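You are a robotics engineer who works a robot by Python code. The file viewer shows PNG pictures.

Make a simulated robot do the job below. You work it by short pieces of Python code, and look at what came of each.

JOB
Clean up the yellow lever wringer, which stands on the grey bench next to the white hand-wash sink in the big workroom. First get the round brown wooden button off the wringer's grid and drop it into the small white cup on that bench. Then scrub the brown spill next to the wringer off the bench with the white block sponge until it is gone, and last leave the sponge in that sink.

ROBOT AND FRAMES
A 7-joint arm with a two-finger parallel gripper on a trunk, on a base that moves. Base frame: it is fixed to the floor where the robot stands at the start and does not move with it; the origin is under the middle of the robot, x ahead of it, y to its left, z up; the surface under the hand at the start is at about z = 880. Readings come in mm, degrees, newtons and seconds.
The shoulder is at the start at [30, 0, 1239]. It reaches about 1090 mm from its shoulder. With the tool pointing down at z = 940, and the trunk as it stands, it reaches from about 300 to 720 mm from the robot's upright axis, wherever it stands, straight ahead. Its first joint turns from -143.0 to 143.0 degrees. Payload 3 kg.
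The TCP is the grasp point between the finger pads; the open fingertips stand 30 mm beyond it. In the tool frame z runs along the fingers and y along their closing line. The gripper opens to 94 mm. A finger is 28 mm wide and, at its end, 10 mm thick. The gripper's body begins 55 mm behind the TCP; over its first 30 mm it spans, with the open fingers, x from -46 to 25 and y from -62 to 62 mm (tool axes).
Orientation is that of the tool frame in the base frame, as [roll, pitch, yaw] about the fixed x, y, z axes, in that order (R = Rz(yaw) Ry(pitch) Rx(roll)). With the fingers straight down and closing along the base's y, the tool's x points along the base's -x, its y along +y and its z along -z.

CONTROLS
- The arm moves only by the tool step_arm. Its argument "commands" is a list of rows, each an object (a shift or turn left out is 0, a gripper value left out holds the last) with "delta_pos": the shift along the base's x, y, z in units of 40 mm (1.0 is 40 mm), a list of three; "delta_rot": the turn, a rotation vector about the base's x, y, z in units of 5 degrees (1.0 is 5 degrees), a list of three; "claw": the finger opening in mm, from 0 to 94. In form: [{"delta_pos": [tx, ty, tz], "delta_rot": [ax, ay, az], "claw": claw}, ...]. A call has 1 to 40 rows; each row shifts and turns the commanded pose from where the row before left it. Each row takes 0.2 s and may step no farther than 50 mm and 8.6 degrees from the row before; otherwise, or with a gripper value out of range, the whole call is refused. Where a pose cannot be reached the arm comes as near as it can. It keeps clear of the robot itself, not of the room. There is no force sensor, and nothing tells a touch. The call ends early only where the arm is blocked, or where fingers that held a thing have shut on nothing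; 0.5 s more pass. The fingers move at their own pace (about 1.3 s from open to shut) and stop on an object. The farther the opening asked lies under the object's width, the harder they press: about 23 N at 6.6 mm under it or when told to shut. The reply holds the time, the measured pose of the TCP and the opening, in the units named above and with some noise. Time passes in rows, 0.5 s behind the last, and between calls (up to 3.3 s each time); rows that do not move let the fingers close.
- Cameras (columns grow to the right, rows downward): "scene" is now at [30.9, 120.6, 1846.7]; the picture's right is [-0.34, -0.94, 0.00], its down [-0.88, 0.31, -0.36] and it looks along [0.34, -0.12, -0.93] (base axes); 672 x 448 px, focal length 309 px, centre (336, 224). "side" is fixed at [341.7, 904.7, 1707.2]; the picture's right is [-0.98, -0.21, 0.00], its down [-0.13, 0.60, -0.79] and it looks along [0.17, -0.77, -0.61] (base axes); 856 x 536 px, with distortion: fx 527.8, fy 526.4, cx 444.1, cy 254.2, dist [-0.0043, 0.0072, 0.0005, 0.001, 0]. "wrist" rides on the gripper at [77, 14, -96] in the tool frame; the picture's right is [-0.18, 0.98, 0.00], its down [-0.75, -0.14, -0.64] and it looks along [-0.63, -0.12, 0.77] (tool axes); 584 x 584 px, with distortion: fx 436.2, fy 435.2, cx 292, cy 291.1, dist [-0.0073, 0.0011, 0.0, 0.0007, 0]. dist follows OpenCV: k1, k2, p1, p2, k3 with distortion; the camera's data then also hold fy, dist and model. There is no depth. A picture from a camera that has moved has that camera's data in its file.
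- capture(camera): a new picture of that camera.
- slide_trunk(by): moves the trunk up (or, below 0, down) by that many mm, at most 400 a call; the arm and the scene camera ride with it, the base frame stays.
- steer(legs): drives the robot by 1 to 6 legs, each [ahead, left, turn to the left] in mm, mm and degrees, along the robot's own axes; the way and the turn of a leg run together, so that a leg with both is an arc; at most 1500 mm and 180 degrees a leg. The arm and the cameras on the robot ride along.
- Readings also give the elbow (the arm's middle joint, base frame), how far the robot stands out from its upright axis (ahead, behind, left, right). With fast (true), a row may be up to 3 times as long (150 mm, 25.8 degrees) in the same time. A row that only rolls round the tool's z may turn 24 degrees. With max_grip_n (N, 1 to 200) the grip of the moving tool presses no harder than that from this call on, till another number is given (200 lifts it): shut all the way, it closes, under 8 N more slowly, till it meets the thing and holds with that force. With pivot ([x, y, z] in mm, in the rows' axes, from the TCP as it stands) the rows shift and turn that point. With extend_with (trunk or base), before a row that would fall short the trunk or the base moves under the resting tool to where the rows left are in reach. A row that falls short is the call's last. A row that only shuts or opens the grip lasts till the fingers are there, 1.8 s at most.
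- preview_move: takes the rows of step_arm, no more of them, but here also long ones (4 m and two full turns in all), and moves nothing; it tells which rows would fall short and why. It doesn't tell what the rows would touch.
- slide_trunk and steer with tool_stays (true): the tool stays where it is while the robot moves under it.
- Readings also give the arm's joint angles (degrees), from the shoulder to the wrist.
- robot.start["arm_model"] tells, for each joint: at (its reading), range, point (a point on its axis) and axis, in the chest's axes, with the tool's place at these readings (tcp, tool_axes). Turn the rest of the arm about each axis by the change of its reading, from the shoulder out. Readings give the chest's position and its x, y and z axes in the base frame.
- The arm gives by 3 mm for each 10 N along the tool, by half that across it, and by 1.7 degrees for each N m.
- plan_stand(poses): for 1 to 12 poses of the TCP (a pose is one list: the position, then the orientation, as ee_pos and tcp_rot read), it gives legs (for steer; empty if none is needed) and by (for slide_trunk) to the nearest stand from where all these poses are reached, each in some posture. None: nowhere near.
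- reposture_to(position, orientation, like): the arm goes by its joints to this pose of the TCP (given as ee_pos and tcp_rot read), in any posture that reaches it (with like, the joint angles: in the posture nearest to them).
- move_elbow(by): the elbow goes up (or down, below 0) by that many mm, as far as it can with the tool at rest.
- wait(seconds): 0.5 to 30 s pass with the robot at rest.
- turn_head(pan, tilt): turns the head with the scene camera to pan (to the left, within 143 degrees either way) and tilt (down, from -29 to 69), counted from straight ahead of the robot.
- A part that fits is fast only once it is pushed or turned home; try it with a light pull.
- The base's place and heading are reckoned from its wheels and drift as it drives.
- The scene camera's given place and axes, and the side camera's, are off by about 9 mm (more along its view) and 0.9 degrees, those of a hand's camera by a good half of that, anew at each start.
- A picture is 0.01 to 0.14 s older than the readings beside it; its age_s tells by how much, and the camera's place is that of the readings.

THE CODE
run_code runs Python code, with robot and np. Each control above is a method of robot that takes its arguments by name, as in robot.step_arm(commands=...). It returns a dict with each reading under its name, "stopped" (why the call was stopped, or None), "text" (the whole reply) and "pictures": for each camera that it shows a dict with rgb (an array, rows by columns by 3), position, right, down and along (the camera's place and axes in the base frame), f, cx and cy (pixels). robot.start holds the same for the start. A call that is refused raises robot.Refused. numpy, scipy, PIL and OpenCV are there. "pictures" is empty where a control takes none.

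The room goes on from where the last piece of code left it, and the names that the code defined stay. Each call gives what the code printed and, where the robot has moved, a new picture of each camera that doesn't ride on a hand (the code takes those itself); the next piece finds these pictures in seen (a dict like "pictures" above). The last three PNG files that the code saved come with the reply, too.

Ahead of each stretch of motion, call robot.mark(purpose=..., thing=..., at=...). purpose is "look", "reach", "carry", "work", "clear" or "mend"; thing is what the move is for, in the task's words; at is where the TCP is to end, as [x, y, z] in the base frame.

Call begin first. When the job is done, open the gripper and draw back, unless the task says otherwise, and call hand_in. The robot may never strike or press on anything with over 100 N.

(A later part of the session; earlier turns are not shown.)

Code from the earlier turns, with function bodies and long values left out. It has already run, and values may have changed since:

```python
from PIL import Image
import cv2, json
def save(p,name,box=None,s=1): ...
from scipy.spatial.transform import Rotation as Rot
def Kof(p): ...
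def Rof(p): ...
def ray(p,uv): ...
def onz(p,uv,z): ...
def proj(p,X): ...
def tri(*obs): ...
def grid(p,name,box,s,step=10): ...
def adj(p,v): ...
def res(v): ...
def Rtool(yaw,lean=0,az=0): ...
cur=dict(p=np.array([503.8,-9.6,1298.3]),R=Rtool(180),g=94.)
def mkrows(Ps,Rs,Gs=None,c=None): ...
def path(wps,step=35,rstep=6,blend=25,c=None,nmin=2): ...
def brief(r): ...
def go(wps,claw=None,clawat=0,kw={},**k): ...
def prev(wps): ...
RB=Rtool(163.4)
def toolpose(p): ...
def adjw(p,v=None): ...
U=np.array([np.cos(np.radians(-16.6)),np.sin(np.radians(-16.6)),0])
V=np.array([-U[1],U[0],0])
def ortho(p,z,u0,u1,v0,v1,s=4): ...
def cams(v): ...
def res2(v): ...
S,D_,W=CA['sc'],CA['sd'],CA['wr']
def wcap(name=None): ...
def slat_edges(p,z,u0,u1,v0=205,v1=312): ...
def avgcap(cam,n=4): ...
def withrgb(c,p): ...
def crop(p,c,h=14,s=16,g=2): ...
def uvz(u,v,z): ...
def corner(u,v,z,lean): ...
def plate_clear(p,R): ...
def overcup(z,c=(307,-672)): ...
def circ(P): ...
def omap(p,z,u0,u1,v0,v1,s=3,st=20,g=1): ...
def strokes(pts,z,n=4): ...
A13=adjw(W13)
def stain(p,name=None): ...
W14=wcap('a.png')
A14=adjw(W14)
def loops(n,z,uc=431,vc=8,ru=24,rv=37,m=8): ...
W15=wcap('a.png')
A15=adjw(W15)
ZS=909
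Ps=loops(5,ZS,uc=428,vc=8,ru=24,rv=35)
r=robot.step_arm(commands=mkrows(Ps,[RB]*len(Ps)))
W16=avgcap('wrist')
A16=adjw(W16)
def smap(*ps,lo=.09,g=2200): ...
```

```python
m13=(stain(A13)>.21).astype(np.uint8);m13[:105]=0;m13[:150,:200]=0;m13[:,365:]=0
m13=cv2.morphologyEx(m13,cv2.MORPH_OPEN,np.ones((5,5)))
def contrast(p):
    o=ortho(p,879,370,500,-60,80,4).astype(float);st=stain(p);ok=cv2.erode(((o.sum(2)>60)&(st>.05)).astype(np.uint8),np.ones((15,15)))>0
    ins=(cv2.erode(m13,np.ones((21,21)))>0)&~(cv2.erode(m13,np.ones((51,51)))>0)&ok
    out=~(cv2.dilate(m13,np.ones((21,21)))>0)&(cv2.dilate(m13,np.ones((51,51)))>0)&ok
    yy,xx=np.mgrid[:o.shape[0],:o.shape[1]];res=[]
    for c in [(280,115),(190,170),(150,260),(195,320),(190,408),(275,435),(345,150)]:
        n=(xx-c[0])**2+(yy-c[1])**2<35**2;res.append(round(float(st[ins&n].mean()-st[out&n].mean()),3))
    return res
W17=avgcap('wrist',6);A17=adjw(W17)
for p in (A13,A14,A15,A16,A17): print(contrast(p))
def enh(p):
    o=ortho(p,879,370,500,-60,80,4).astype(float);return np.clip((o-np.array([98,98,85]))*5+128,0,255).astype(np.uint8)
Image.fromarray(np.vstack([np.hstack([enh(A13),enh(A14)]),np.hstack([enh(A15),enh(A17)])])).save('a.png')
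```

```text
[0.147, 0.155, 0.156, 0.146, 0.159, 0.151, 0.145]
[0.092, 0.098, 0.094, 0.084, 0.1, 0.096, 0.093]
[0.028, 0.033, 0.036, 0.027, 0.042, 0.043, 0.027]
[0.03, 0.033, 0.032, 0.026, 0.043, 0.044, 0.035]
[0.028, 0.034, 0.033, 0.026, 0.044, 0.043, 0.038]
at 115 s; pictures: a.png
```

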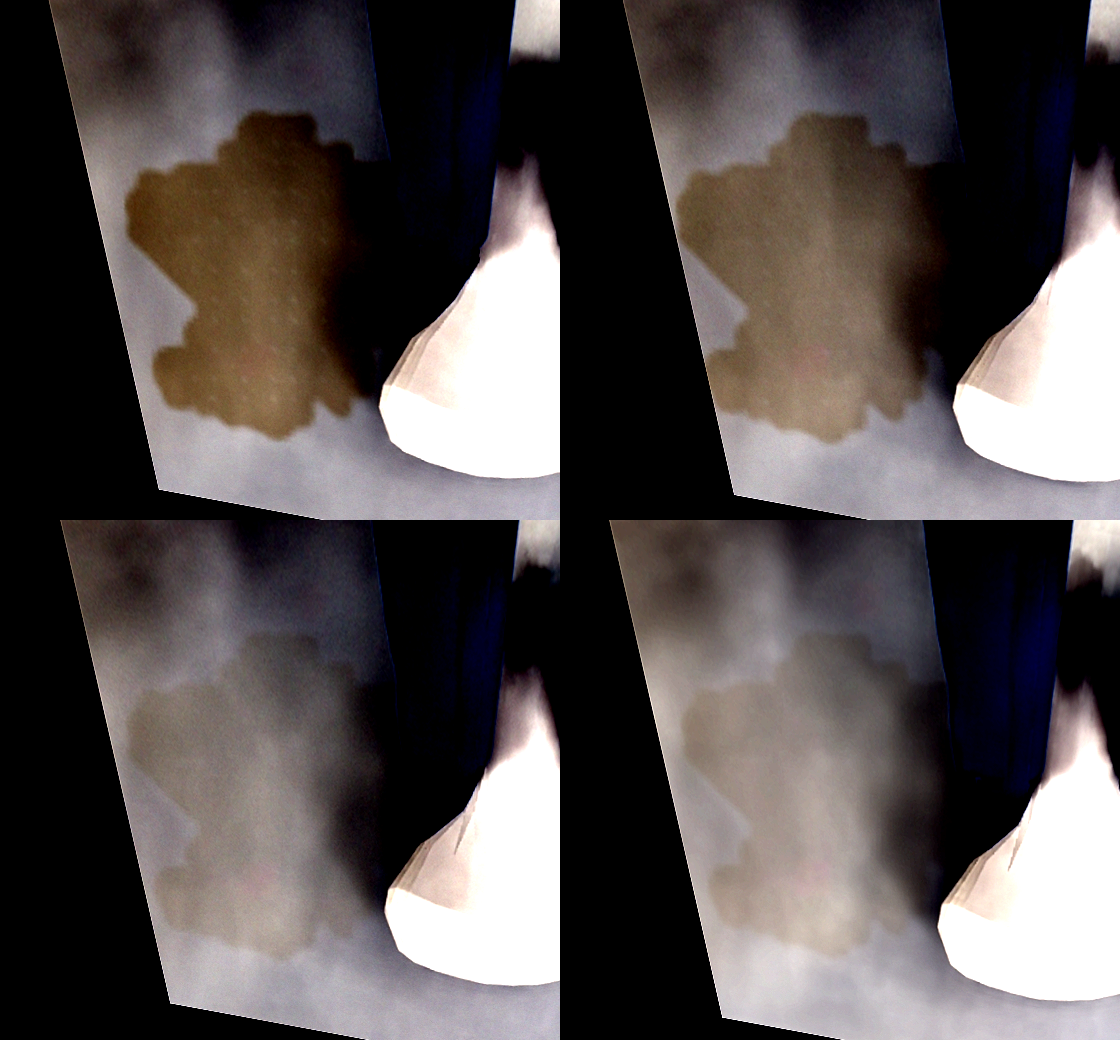

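```python
robot.mark(purpose='look',thing='brown spill',at=[float(x) for x in cur['p']])
r=robot.wait(seconds=10);brief(r)
W18=avgcap('wrist',4);A18=adjw(W18);print(contrast(A18))
Image.fromarray(np.hstack([enh(A17),enh(A18)])).save('a.png')
```

```text
{'stopped': None, 't': 124.8, 'ee_pos': [397.7, -167.5, 912.4], 'tcp_rot': [179.8, 0.2, 163.3], 'finger_gap': 19.9, 'joint angles': [24.7, 24.2, 0.0, 28.3, -2.3, -2.0, -5.9], 'elbow': [411.2, -174.7, 1372.8], 'trunk travel left (down, up)': [-331.0, 59.0]}
[-0.012, -0.004, -0.008, -0.009, 0.005, 0.011, -0.002]
at 125 s; pictures: scene, side, a.png
```

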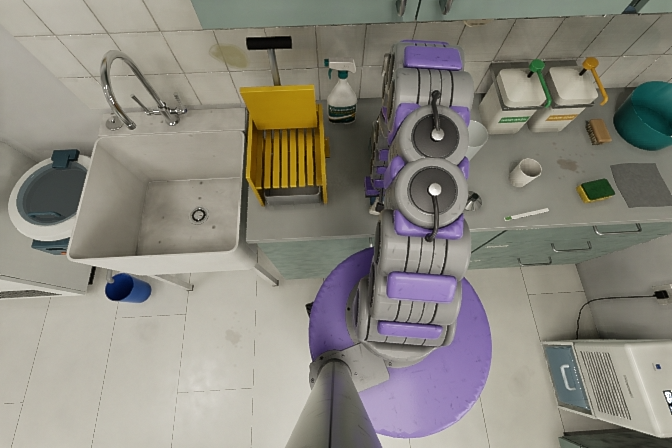

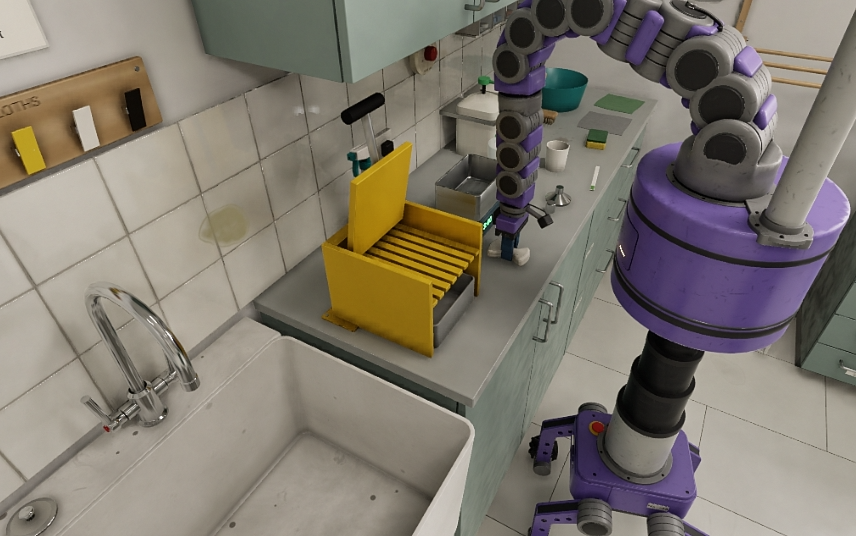

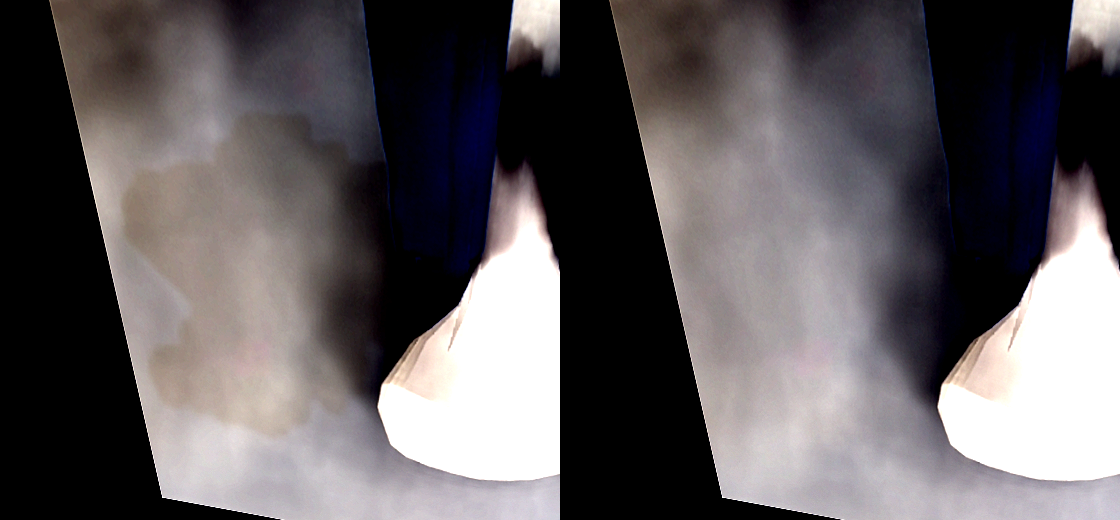

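```python
print(tri((S,(200.7,182.4)),(D_,(231.5,524))))
print(tri((W,(573,131)),(D_,(372,497))),tri((W,(554,169)),(D_,(231.5,524))),tri((W,(573,131)),(S,(199.3,197.6))))
for z in (850,):
    for uv in [(238,250),(244,131),(68,257),(96,137),(160,253.5)]:
        X=onz(S,uv,z);print('rim',round(X@U),round(X@V))
for z in (600,620):
    for uv in [(149,181.5),(136,254),(198.5,214.5)]:
        X=onz(S,uv,z);print('floor',z,round(X@U),round(X@V))
    for uv in [(305,432),(430,498),(215,535)]:
        X=onz(D_,uv,z);print('floor side',z,round(X@U),round(X@V))
for lean,u,v in [(0,420,590),(10,420,610),(15,430,620)]:
    RK=Rtool(205,lean,38)
    wps=[(uvz(420,-42,980),RB),(uvz(372,60,1125),Rtool(170)),(uvz(372,330,1130),Rtool(190,lean/2,30)),(uvz(u,v,1000),RK),(uvz(u,v,960),RK),(uvz(u,v,920),RK)]
    print(lean,uvz(u,v,0));prev(wps)
```

```text
(array([894.5, 470. , 546.3]), [0.2, 0.2])
(array([657.8, 399.6, 711.1]), [79.7, 79.7]) (array([894.2, 470.6, 548.3]), [0.8, 0.8]) (array([819.2, 492.1, 547.1]), [0.9, 0.9])
rim 291 423
rim 767 423
rim 301 978
rim 772 985
rim 294 679
floor 600 711 914
floor 600 374 918
floor 600 536 677
floor side 600 703 478
floor side 600 363 473
floor side 600 705 750
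floor 620 700 902
floor 620 368 905
floor 620 527 668
floor side 620 691 487
floor side 620 357 482
floor side 620 693 754
0 [571.05161804 445.42120462   0.        ]
every row is in reach
10 [576.76538539 464.58765611   0.        ]
every row is in reach
15 [589.20549481 471.31399818   0.        ]
every row is in reach
at 129 s; pictures: scene, side
```

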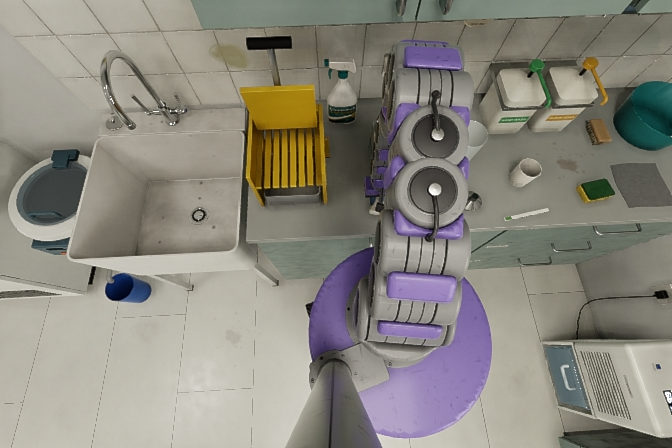

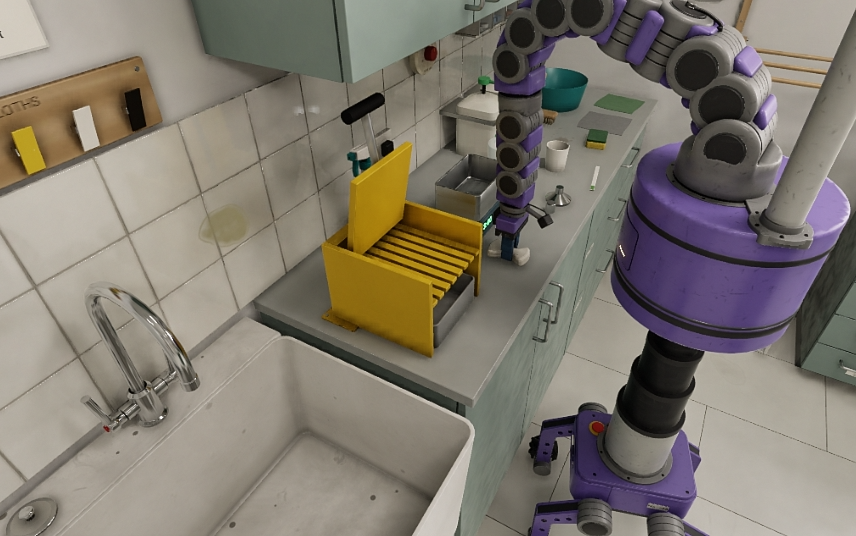

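```python
for uv in [(191,288),(277,284),(140,292),(308,310)]:
    X=onz(S,uv,0);print('floor thing',round(X@U),round(X@V))
robot.mark(purpose='carry',thing='white block sponge',at=[float(x) for x in uvz(455,610,590)])
r=go([(uvz(426,-46,950),RB),(uvz(412,-20,1020),Rtool(165))],step=35,blend=12)
W19=avgcap('wrist',3);A19=adjw(W19);grid(W19,'a.png',(0,0,584,584),2,40)
grid(avgcap('side'),'c.png',(465,205,565,295),10)
```

```text
floor thing 329 946
floor thing 322 440
floor thing 324 1241
floor thing 161 261
5 rows; aim [ 389.1 -136.9 1020. ]
{'stopped': None, 't': 130.1, 'ee_pos': [388.5, -135.8, 1019.7], 'tcp_rot': [179.8, 0.1, 164.6], 'finger_gap': 19.4, 'joint angles': [20.9, 17.8, 0.0, 32.1, -1.1, -0.7, -4.6], 'elbow': [391.7, -139.1, 1480.3], 'trunk travel left (down, up)': [-331.0, 59.0]}
at 131 s; pictures: scene, side, a.png, c.png
```

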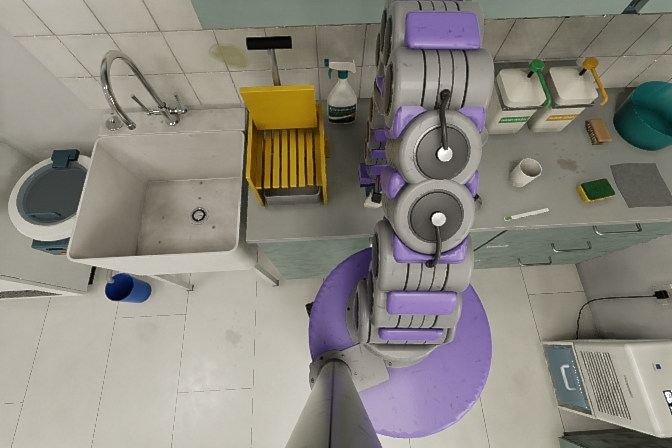

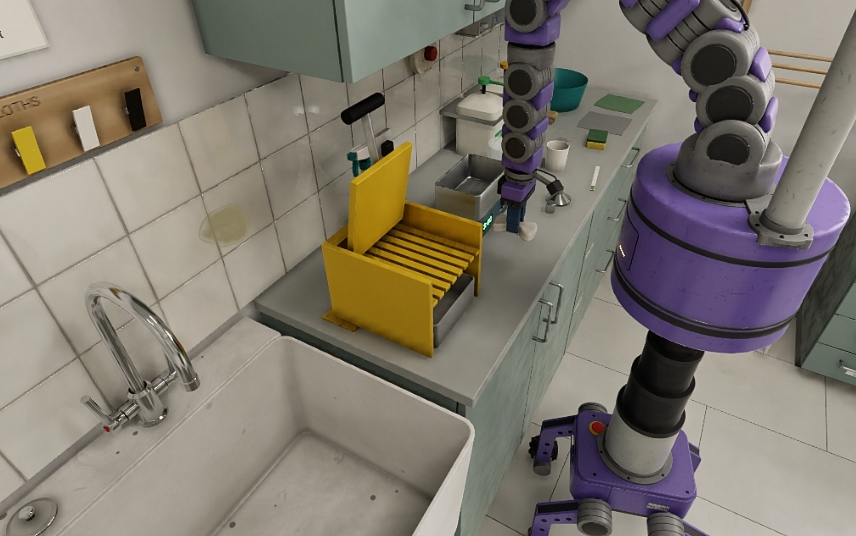

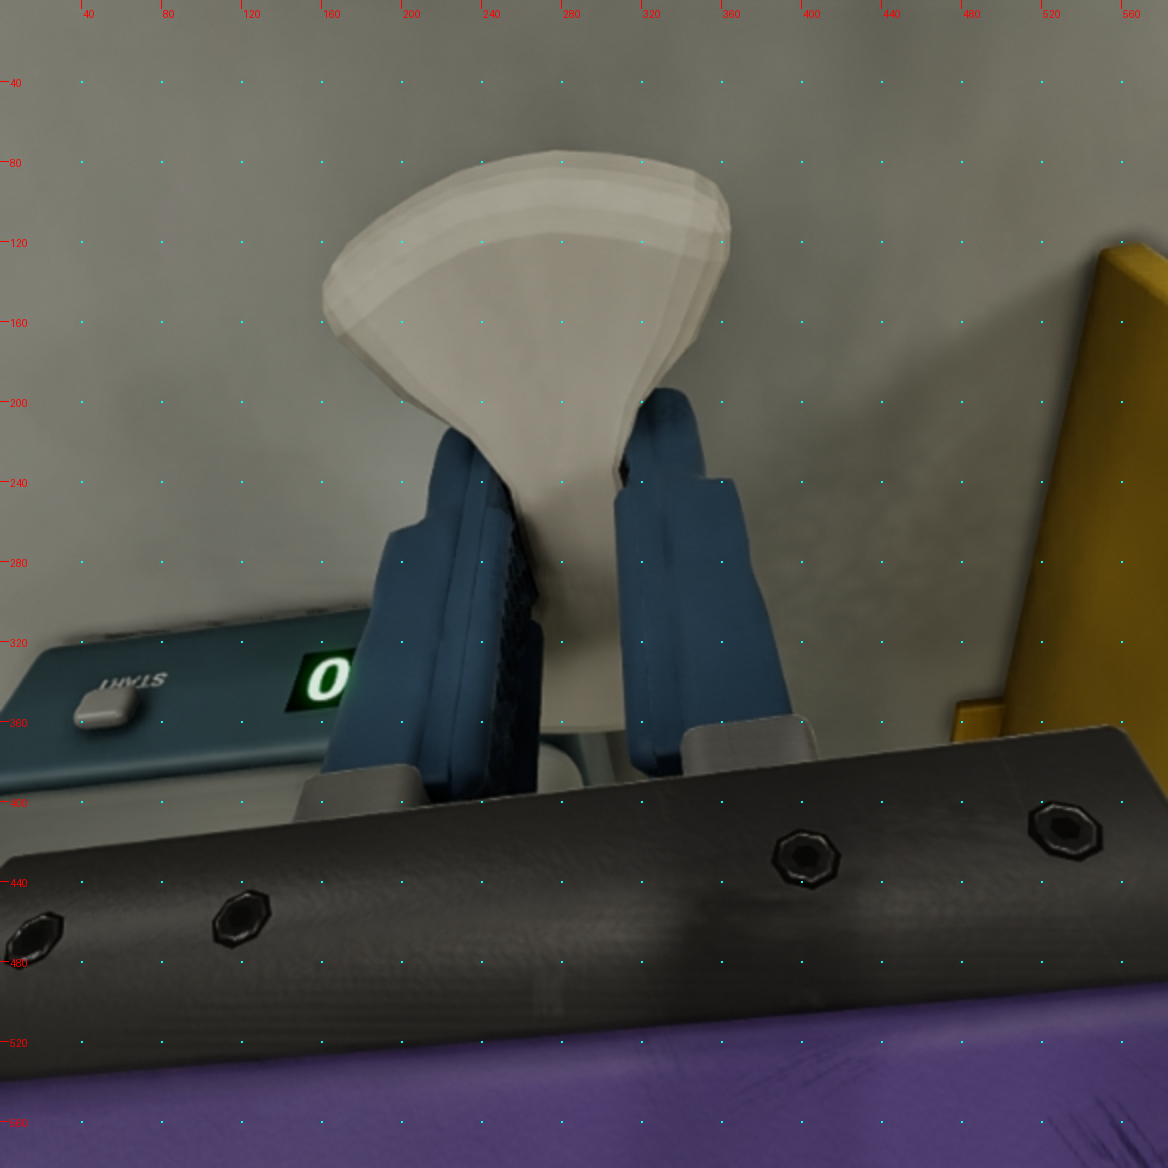

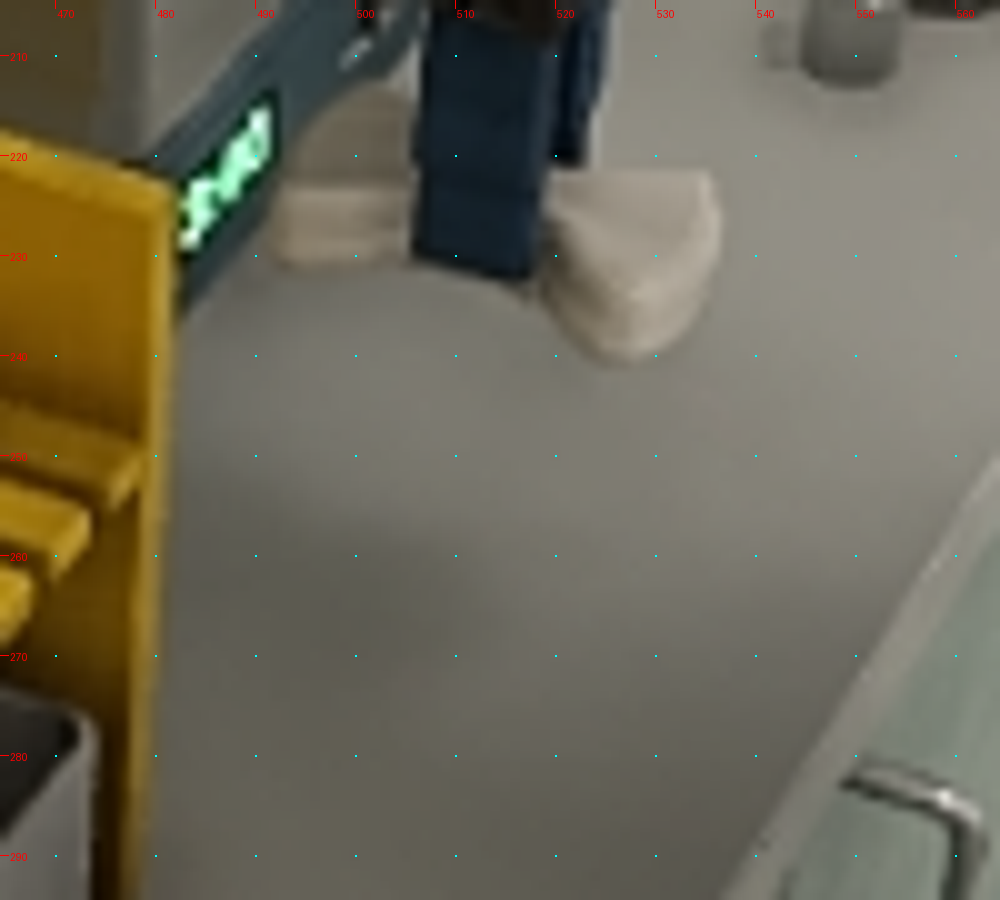

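```python
RK=Rtool(194)
wps=[(uvz(400,20,1130),Rtool(169)),(uvz(415,130,1150),Rtool(181)),(uvz(480,270,1148),RK)]
pv=prev(wps+[(uvz(480,270,890),RK)])
if 'every' in pv['text']:
    robot.mark(purpose='carry',thing='white block sponge',at=[float(x) for x in uvz(480,600,588)])
    r=go(wps,step=40,blend=20)
    if not r['stopped']:
        h=np.radians(r['robot x, y, heading'][2]);d=330*V
        r=robot.steer(legs=[[float(d[0]*np.cos(h)+d[1]*np.sin(h))-3,float(-d[0]*np.sin(h)+d[1]*np.cos(h)),0]]);print(r['text'])
        e=np.array(r['ee_pos']);print(e@U,e@V)
W20=wcap('a.png')
```

```text
every row is in reach
t: 135.3
ee_pos: [388.4, -107.3, 1094.4]
tcp_rot: [-180.0, 0.3, 167.7]
finger_gap: 0.0
joint angles: [16.7, 13.3, 0.0, 33.6, -0.5, 1.8, -3.9]
elbow: [366.7, -101.4, 1554.2]
joints allow a turn about the tool's z of: [240.0, -230.0]
trunk travel left (down, up): [-331.0, 59.0]
robot x, y, heading: [2.0, 4.0, 0.3]
stands out: [444.0, 300.0, 271.0, 271.0]
chest position: [0.5, 0.6, 1322.5]
chest axes: [[1.0, -0.0001, -0.0014], [0.0001, 1.0, -0.0002], [0.0014, 0.0002, 1.0]]
head pan, tilt: [-19.7, 68.8]
stopped in row 3: the held thing left the tool; the commanded pose is now the measured one
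12 rows; aim [ 537.1  121.6 1148. ]
{'stopped': 'stopped in row 3: the held thing left the tool; the commanded pose is now the measured one', 't': 135.3, 'ee_pos': [388.4, -107.3, 1094.4], 'tcp_rot': [-180.0, 0.3, 167.7], 'finger_gap': 0.0, 'joint angles': [16.7, 13.3, 0.0, 33.6, -0.5, 1.8, -3.9], 'elbow': [366.7, -101.4, 1554.2], 'trunk travel left (down, up)': [-331.0, 59.0]}
tcp by cam [ 388.3 -106.6 1095.2]
at 135 s; pictures: scene, side, a.png
```

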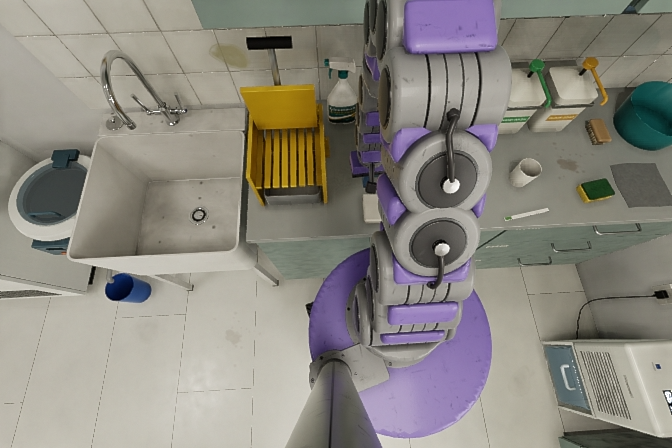

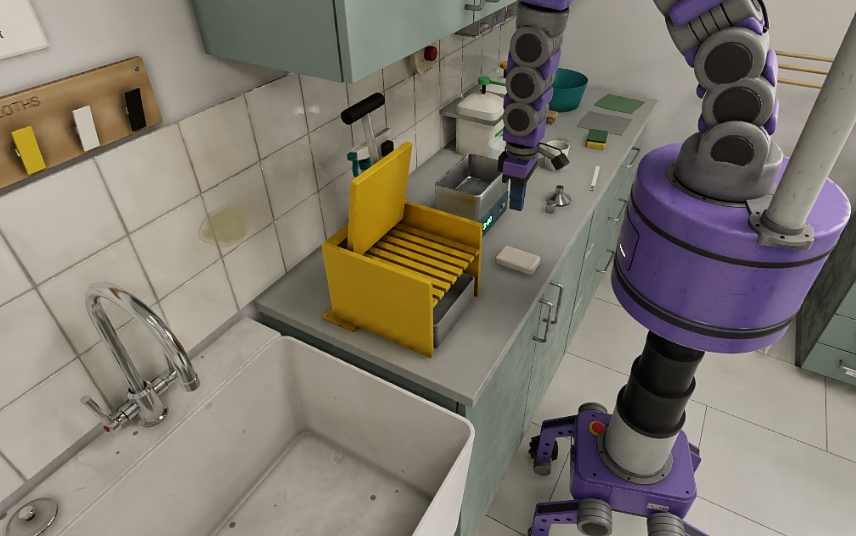

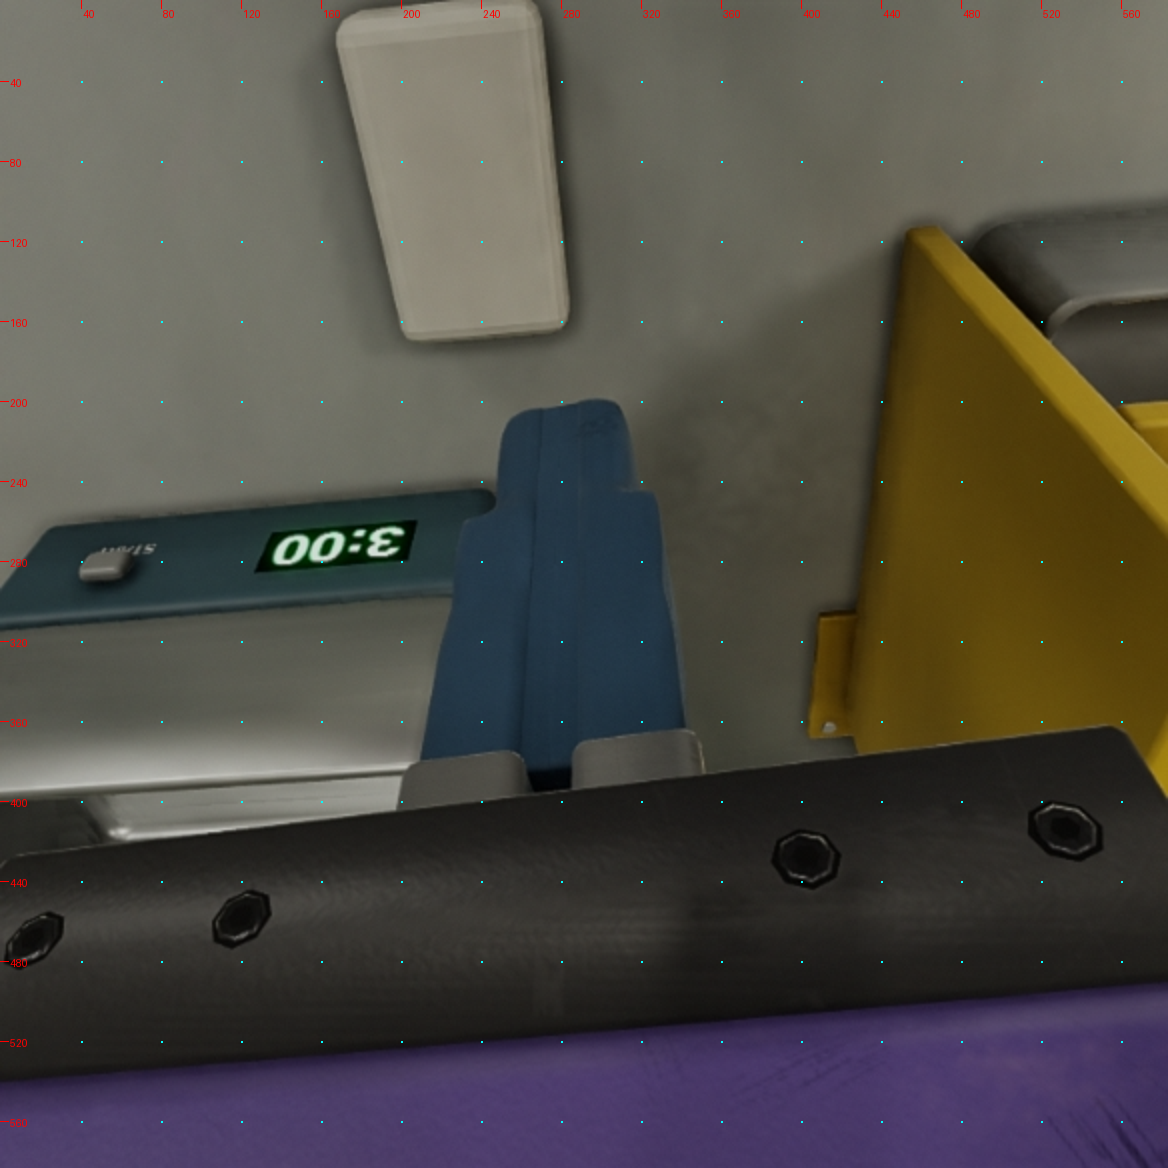

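```python
W20=wcap();A20=adjw(W20);t20,Rt20=toolpose(W20)
cur['p']=np.array([388.4,-107,1094.8]);cur['R']=Rot.from_euler('xyz',[180,0.3,167.7],degrees=True)
SD20=withrgb(D_,avgcap('side'))
Image.fromarray(np.hstack([np.array(omap(p,901,330,480,-110,30,4,10)) for p in (A20,SD20)])).save('a.png')
omap(SD20,879,300,540,-220,140,3).save('b.png')
```

```text
tcp by cam [ 388.4 -107.4 1095.9]
at 139 s; pictures: a.png, b.png
```

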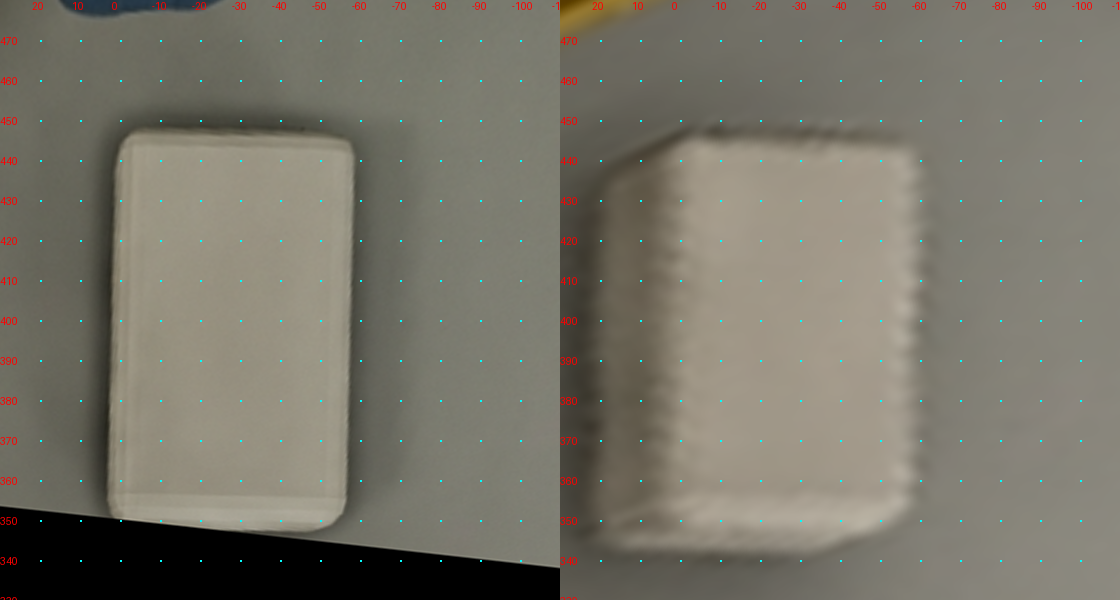

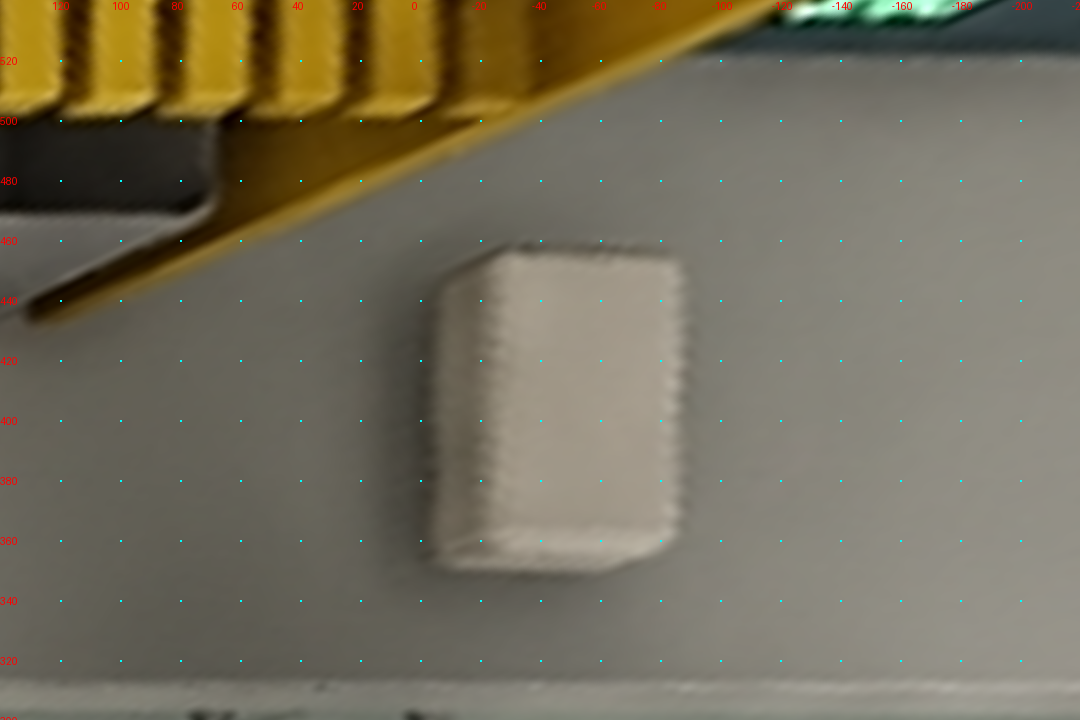

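```python
RS=Rtool(162.1);tg=uvz(398,-27.7,914)
robot.mark(purpose='mend',thing='white block sponge',at=[float(x) for x in tg])
r=go([(uvz(398,-27.7,975),RS),(tg,RS)],claw=82,clawat=0,step=22,blend=15)
W21=wcap('a.png')
```

```text
10 rows; aim [ 373.5 -140.2  914. ]
{'stopped': None, 't': 141.2, 'ee_pos': [373.7, -140.6, 913.0], 'tcp_rot': [179.9, -0.3, 162.2], 'finger_gap': 82.1, 'joint angles': [22.5, 23.9, 0.0, 30.1, -0.7, -4.0, -3.9], 'elbow': [412.6, -158.5, 1373.0], 'trunk travel left (down, up)': [-331.0, 59.0]}
tcp by cam [ 373. -140.  915.]
at 141 s; pictures: scene, side, a.png
```

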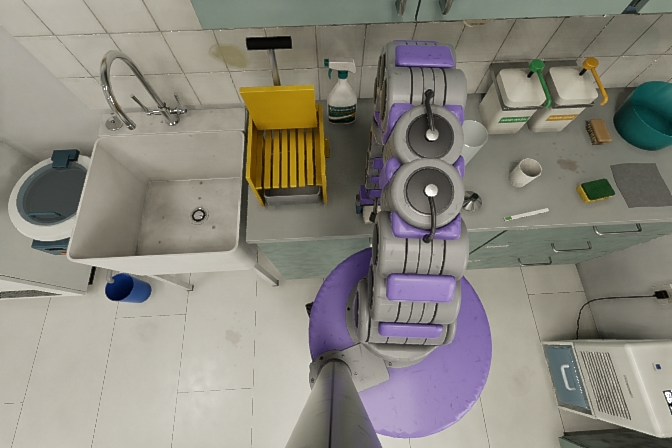

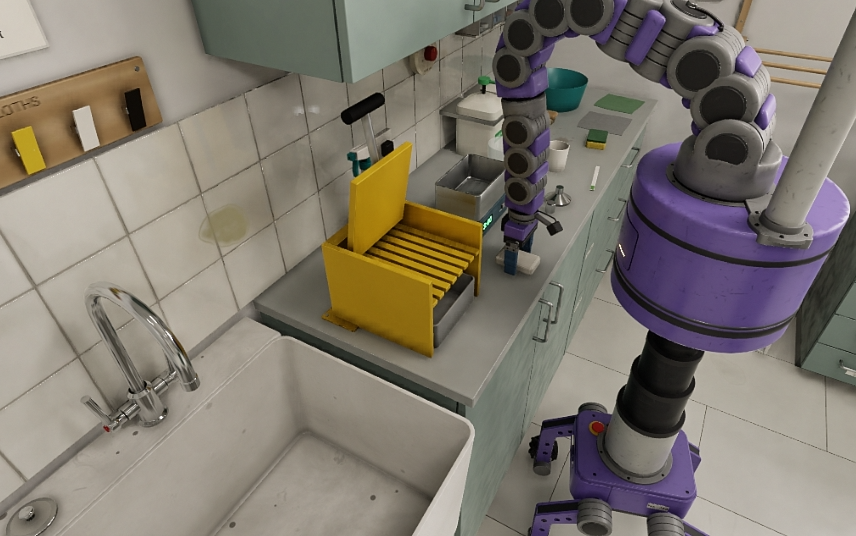

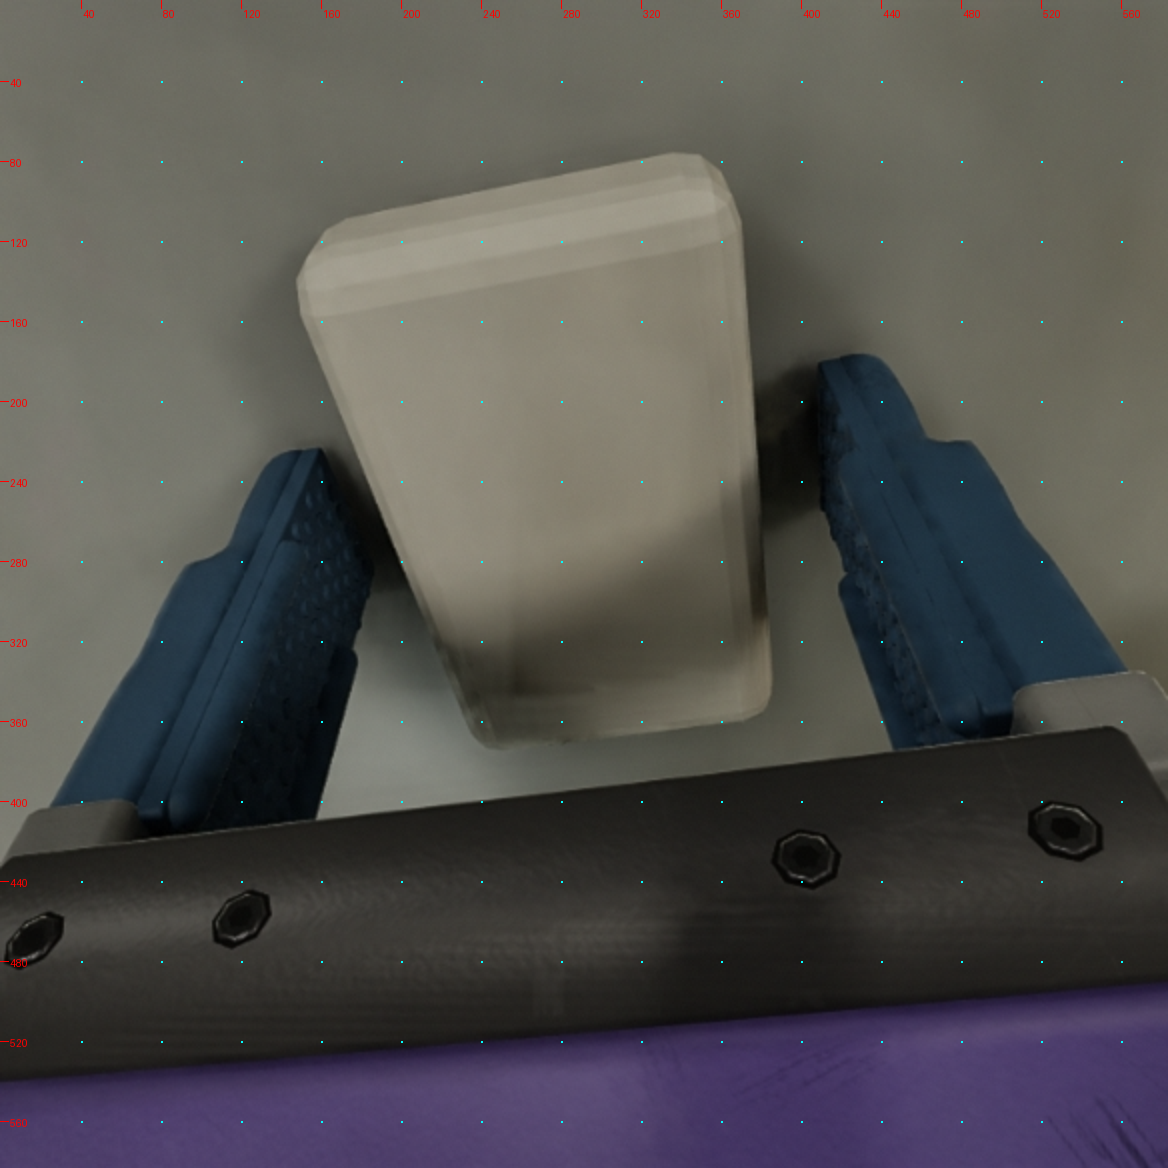

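```python
r=robot.step_arm(commands=[{'claw':26}]);brief(r)
robot.mark(purpose='carry',thing='white block sponge',at=[float(x) for x in uvz(480,600,586)])
r=go([(uvz(398,-26,970),RS),(uvz(400,20,1125),Rtool(169))],step=32,blend=20)
W22=avgcap('wrist',3);grid(W22,'a.png',(0,0,584,584),2,40)
SD22=withrgb(D_,avgcap('side'));omap(SD22,879,300,540,-220,140,3).save('b.png')
grid(SD22,'c.png',(465,150,565,240),8)
```

```text
{'stopped': None, 't': 146.1, 'ee_pos': [374.2, -140.6, 912.9], 'tcp_rot': [-179.8, -0.1, 162.1], 'finger_gap': 29.1, 'joint angles': [22.4, 23.9, -0.3, 30.1, -0.2, -4.0, -3.7], 'elbow': [411.5, -153.4, 1372.0], 'trunk travel left (down, up)': [-331.0, 59.0]}
9 rows; aim [ 389.   -95.1 1125. ]
{'stopped': None, 't': 148.6, 'ee_pos': [389.4, -95.8, 1124.5], 'tcp_rot': [179.9, 0.3, 169.0], 'finger_gap': 29.0, 'joint angles': [15.1, 11.5, 0.1, 33.8, -0.5, 3.3, -3.8], 'elbow': [352.5, -85.5, 1583.0], 'trunk travel left (down, up)': [-331.0, 59.0]}
at 150 s; pictures: scene, side, a.png, b.png, c.png
```

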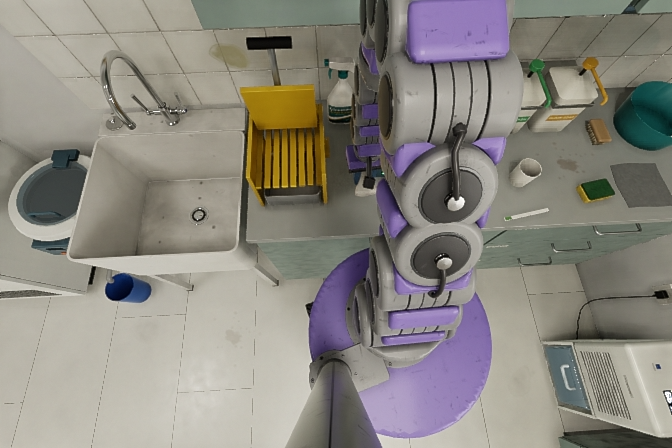

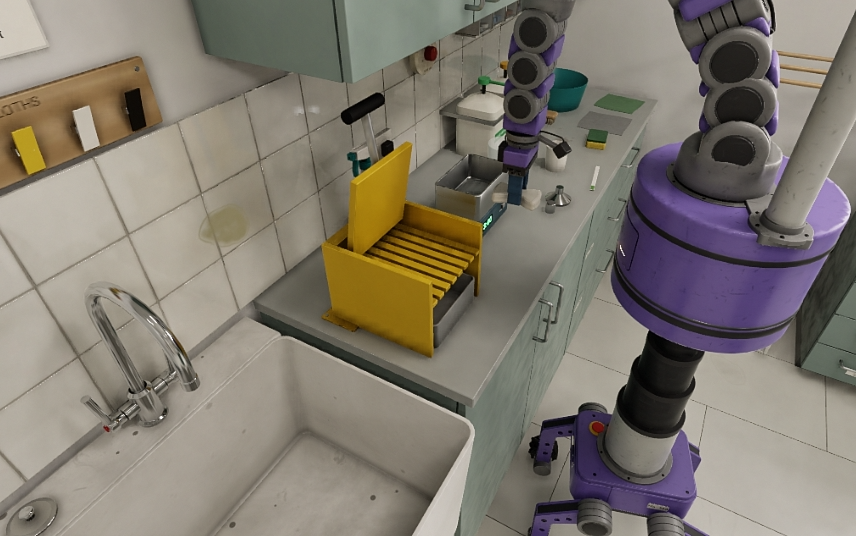

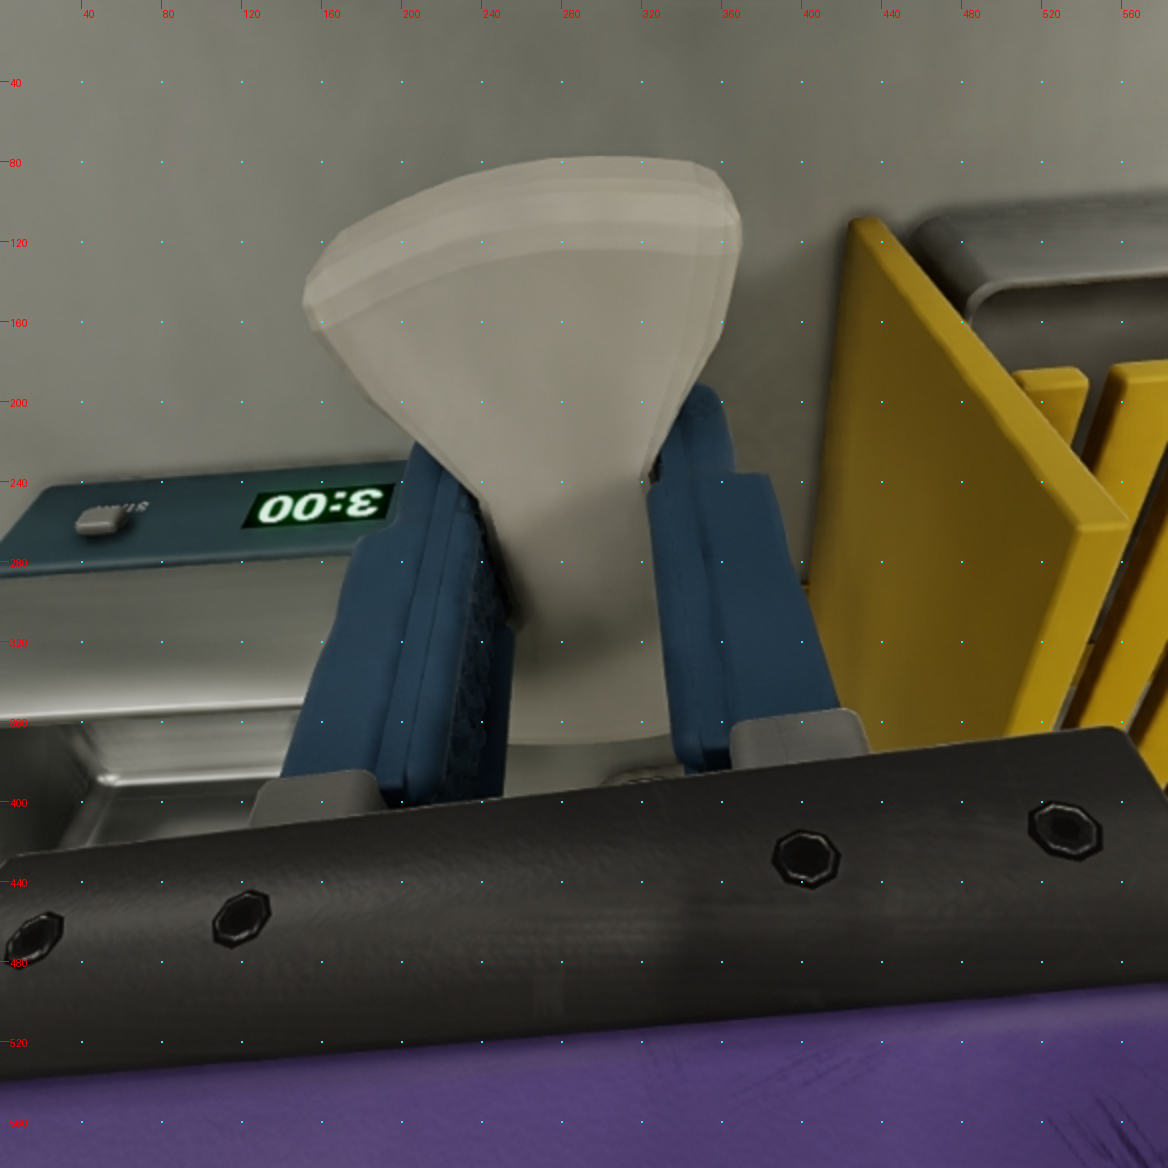

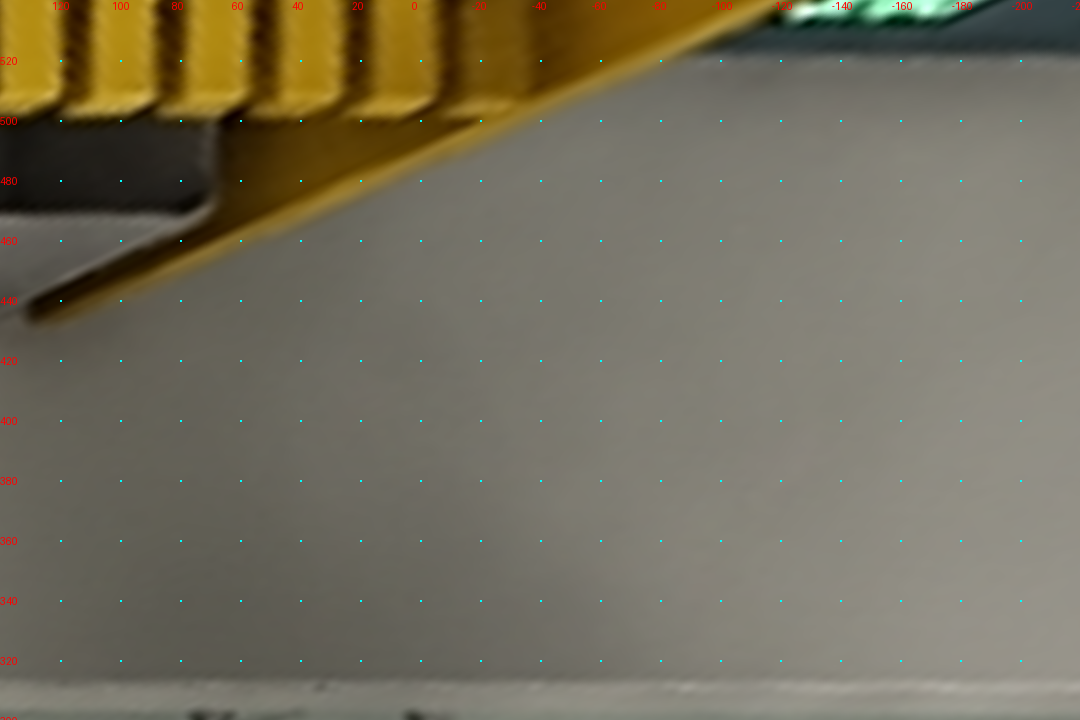

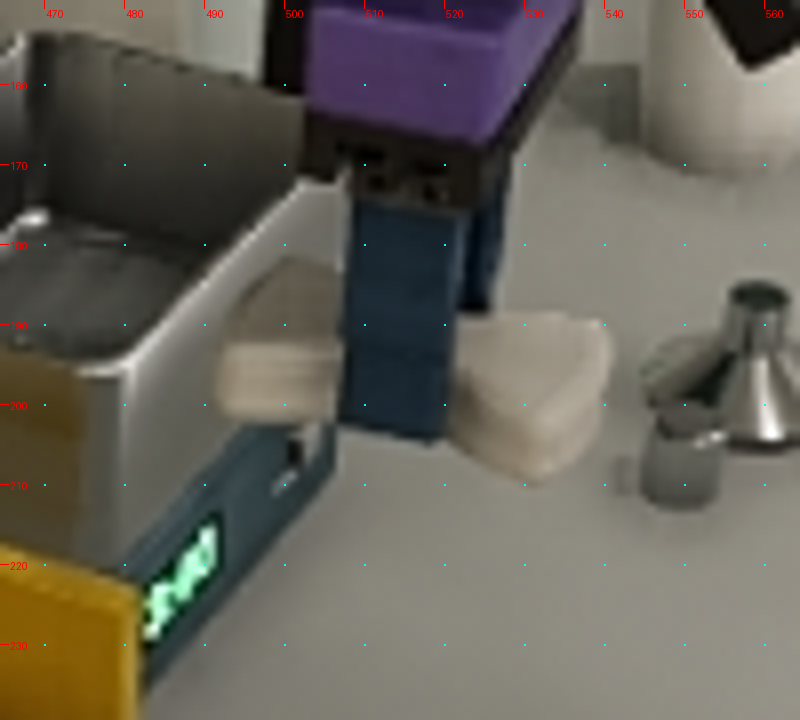

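```python
robot.mark(purpose='carry',thing='white block sponge',at=[float(x) for x in uvz(480,600,586)])
r=go([(uvz(412,120,1146),Rtool(180)),(uvz(480,270,1146),RK)],step=35,blend=20)
if not r['stopped'] and r['finger_gap']>28:
    h=np.radians(r['robot x, y, heading'][2]);d=330*V
    r=robot.steer(legs=[[float(d[0]*np.cos(h)+d[1]*np.sin(h))-3,float(-d[0]*np.sin(h)+d[1]*np.cos(h)),0]]);print(r['text'])
    e=np.array(r['ee_pos']);print(e@U,e@V)
W23=wcap('a.png')
```

```text
10 rows; aim [ 537.1  121.6 1146. ]
{'stopped': None, 't': 152.7, 'ee_pos': [538.1, 119.4, 1146.7], 'tcp_rot': [-179.8, 0.0, -165.8], 'finger_gap': 29.0, 'joint angles': [-12.1, 15.6, -1.5, 23.8, 2.9, 12.6, -2.1], 'elbow': [411.9, 94.1, 1574.0], 'trunk travel left (down, up)': [-331.0, 59.0]}
t: 155.5
ee_pos: [631.2, 433.2, 1144.6]
tcp_rot: [-179.6, 0.0, -166.1]
finger_gap: 29.0
joint angles: [-12.1, 15.6, -1.5, 23.8, 2.9, 12.6, -2.0]
elbow: [504.0, 407.9, 1571.9]
trunk travel left (down, up): [-331.0, 59.0]
robot x, y, heading: [92.3, 312.9, -0.3]
stands out: [596.0, 299.0, 267.0, 266.0]
chest position: [96.1, 317.6, 1323.4]
chest axes: [[1.0, -0.0032, -0.0026], [0.0032, 1.0, -0.0016], [0.0026, 0.0016, 1.0]]
head pan, tilt: [-19.7, 68.8]
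481.1330082425576 595.4718367643151
tcp by cam [ 629.8  434.9 1146.9]
at 156 s; pictures: scene, side, a.png
```

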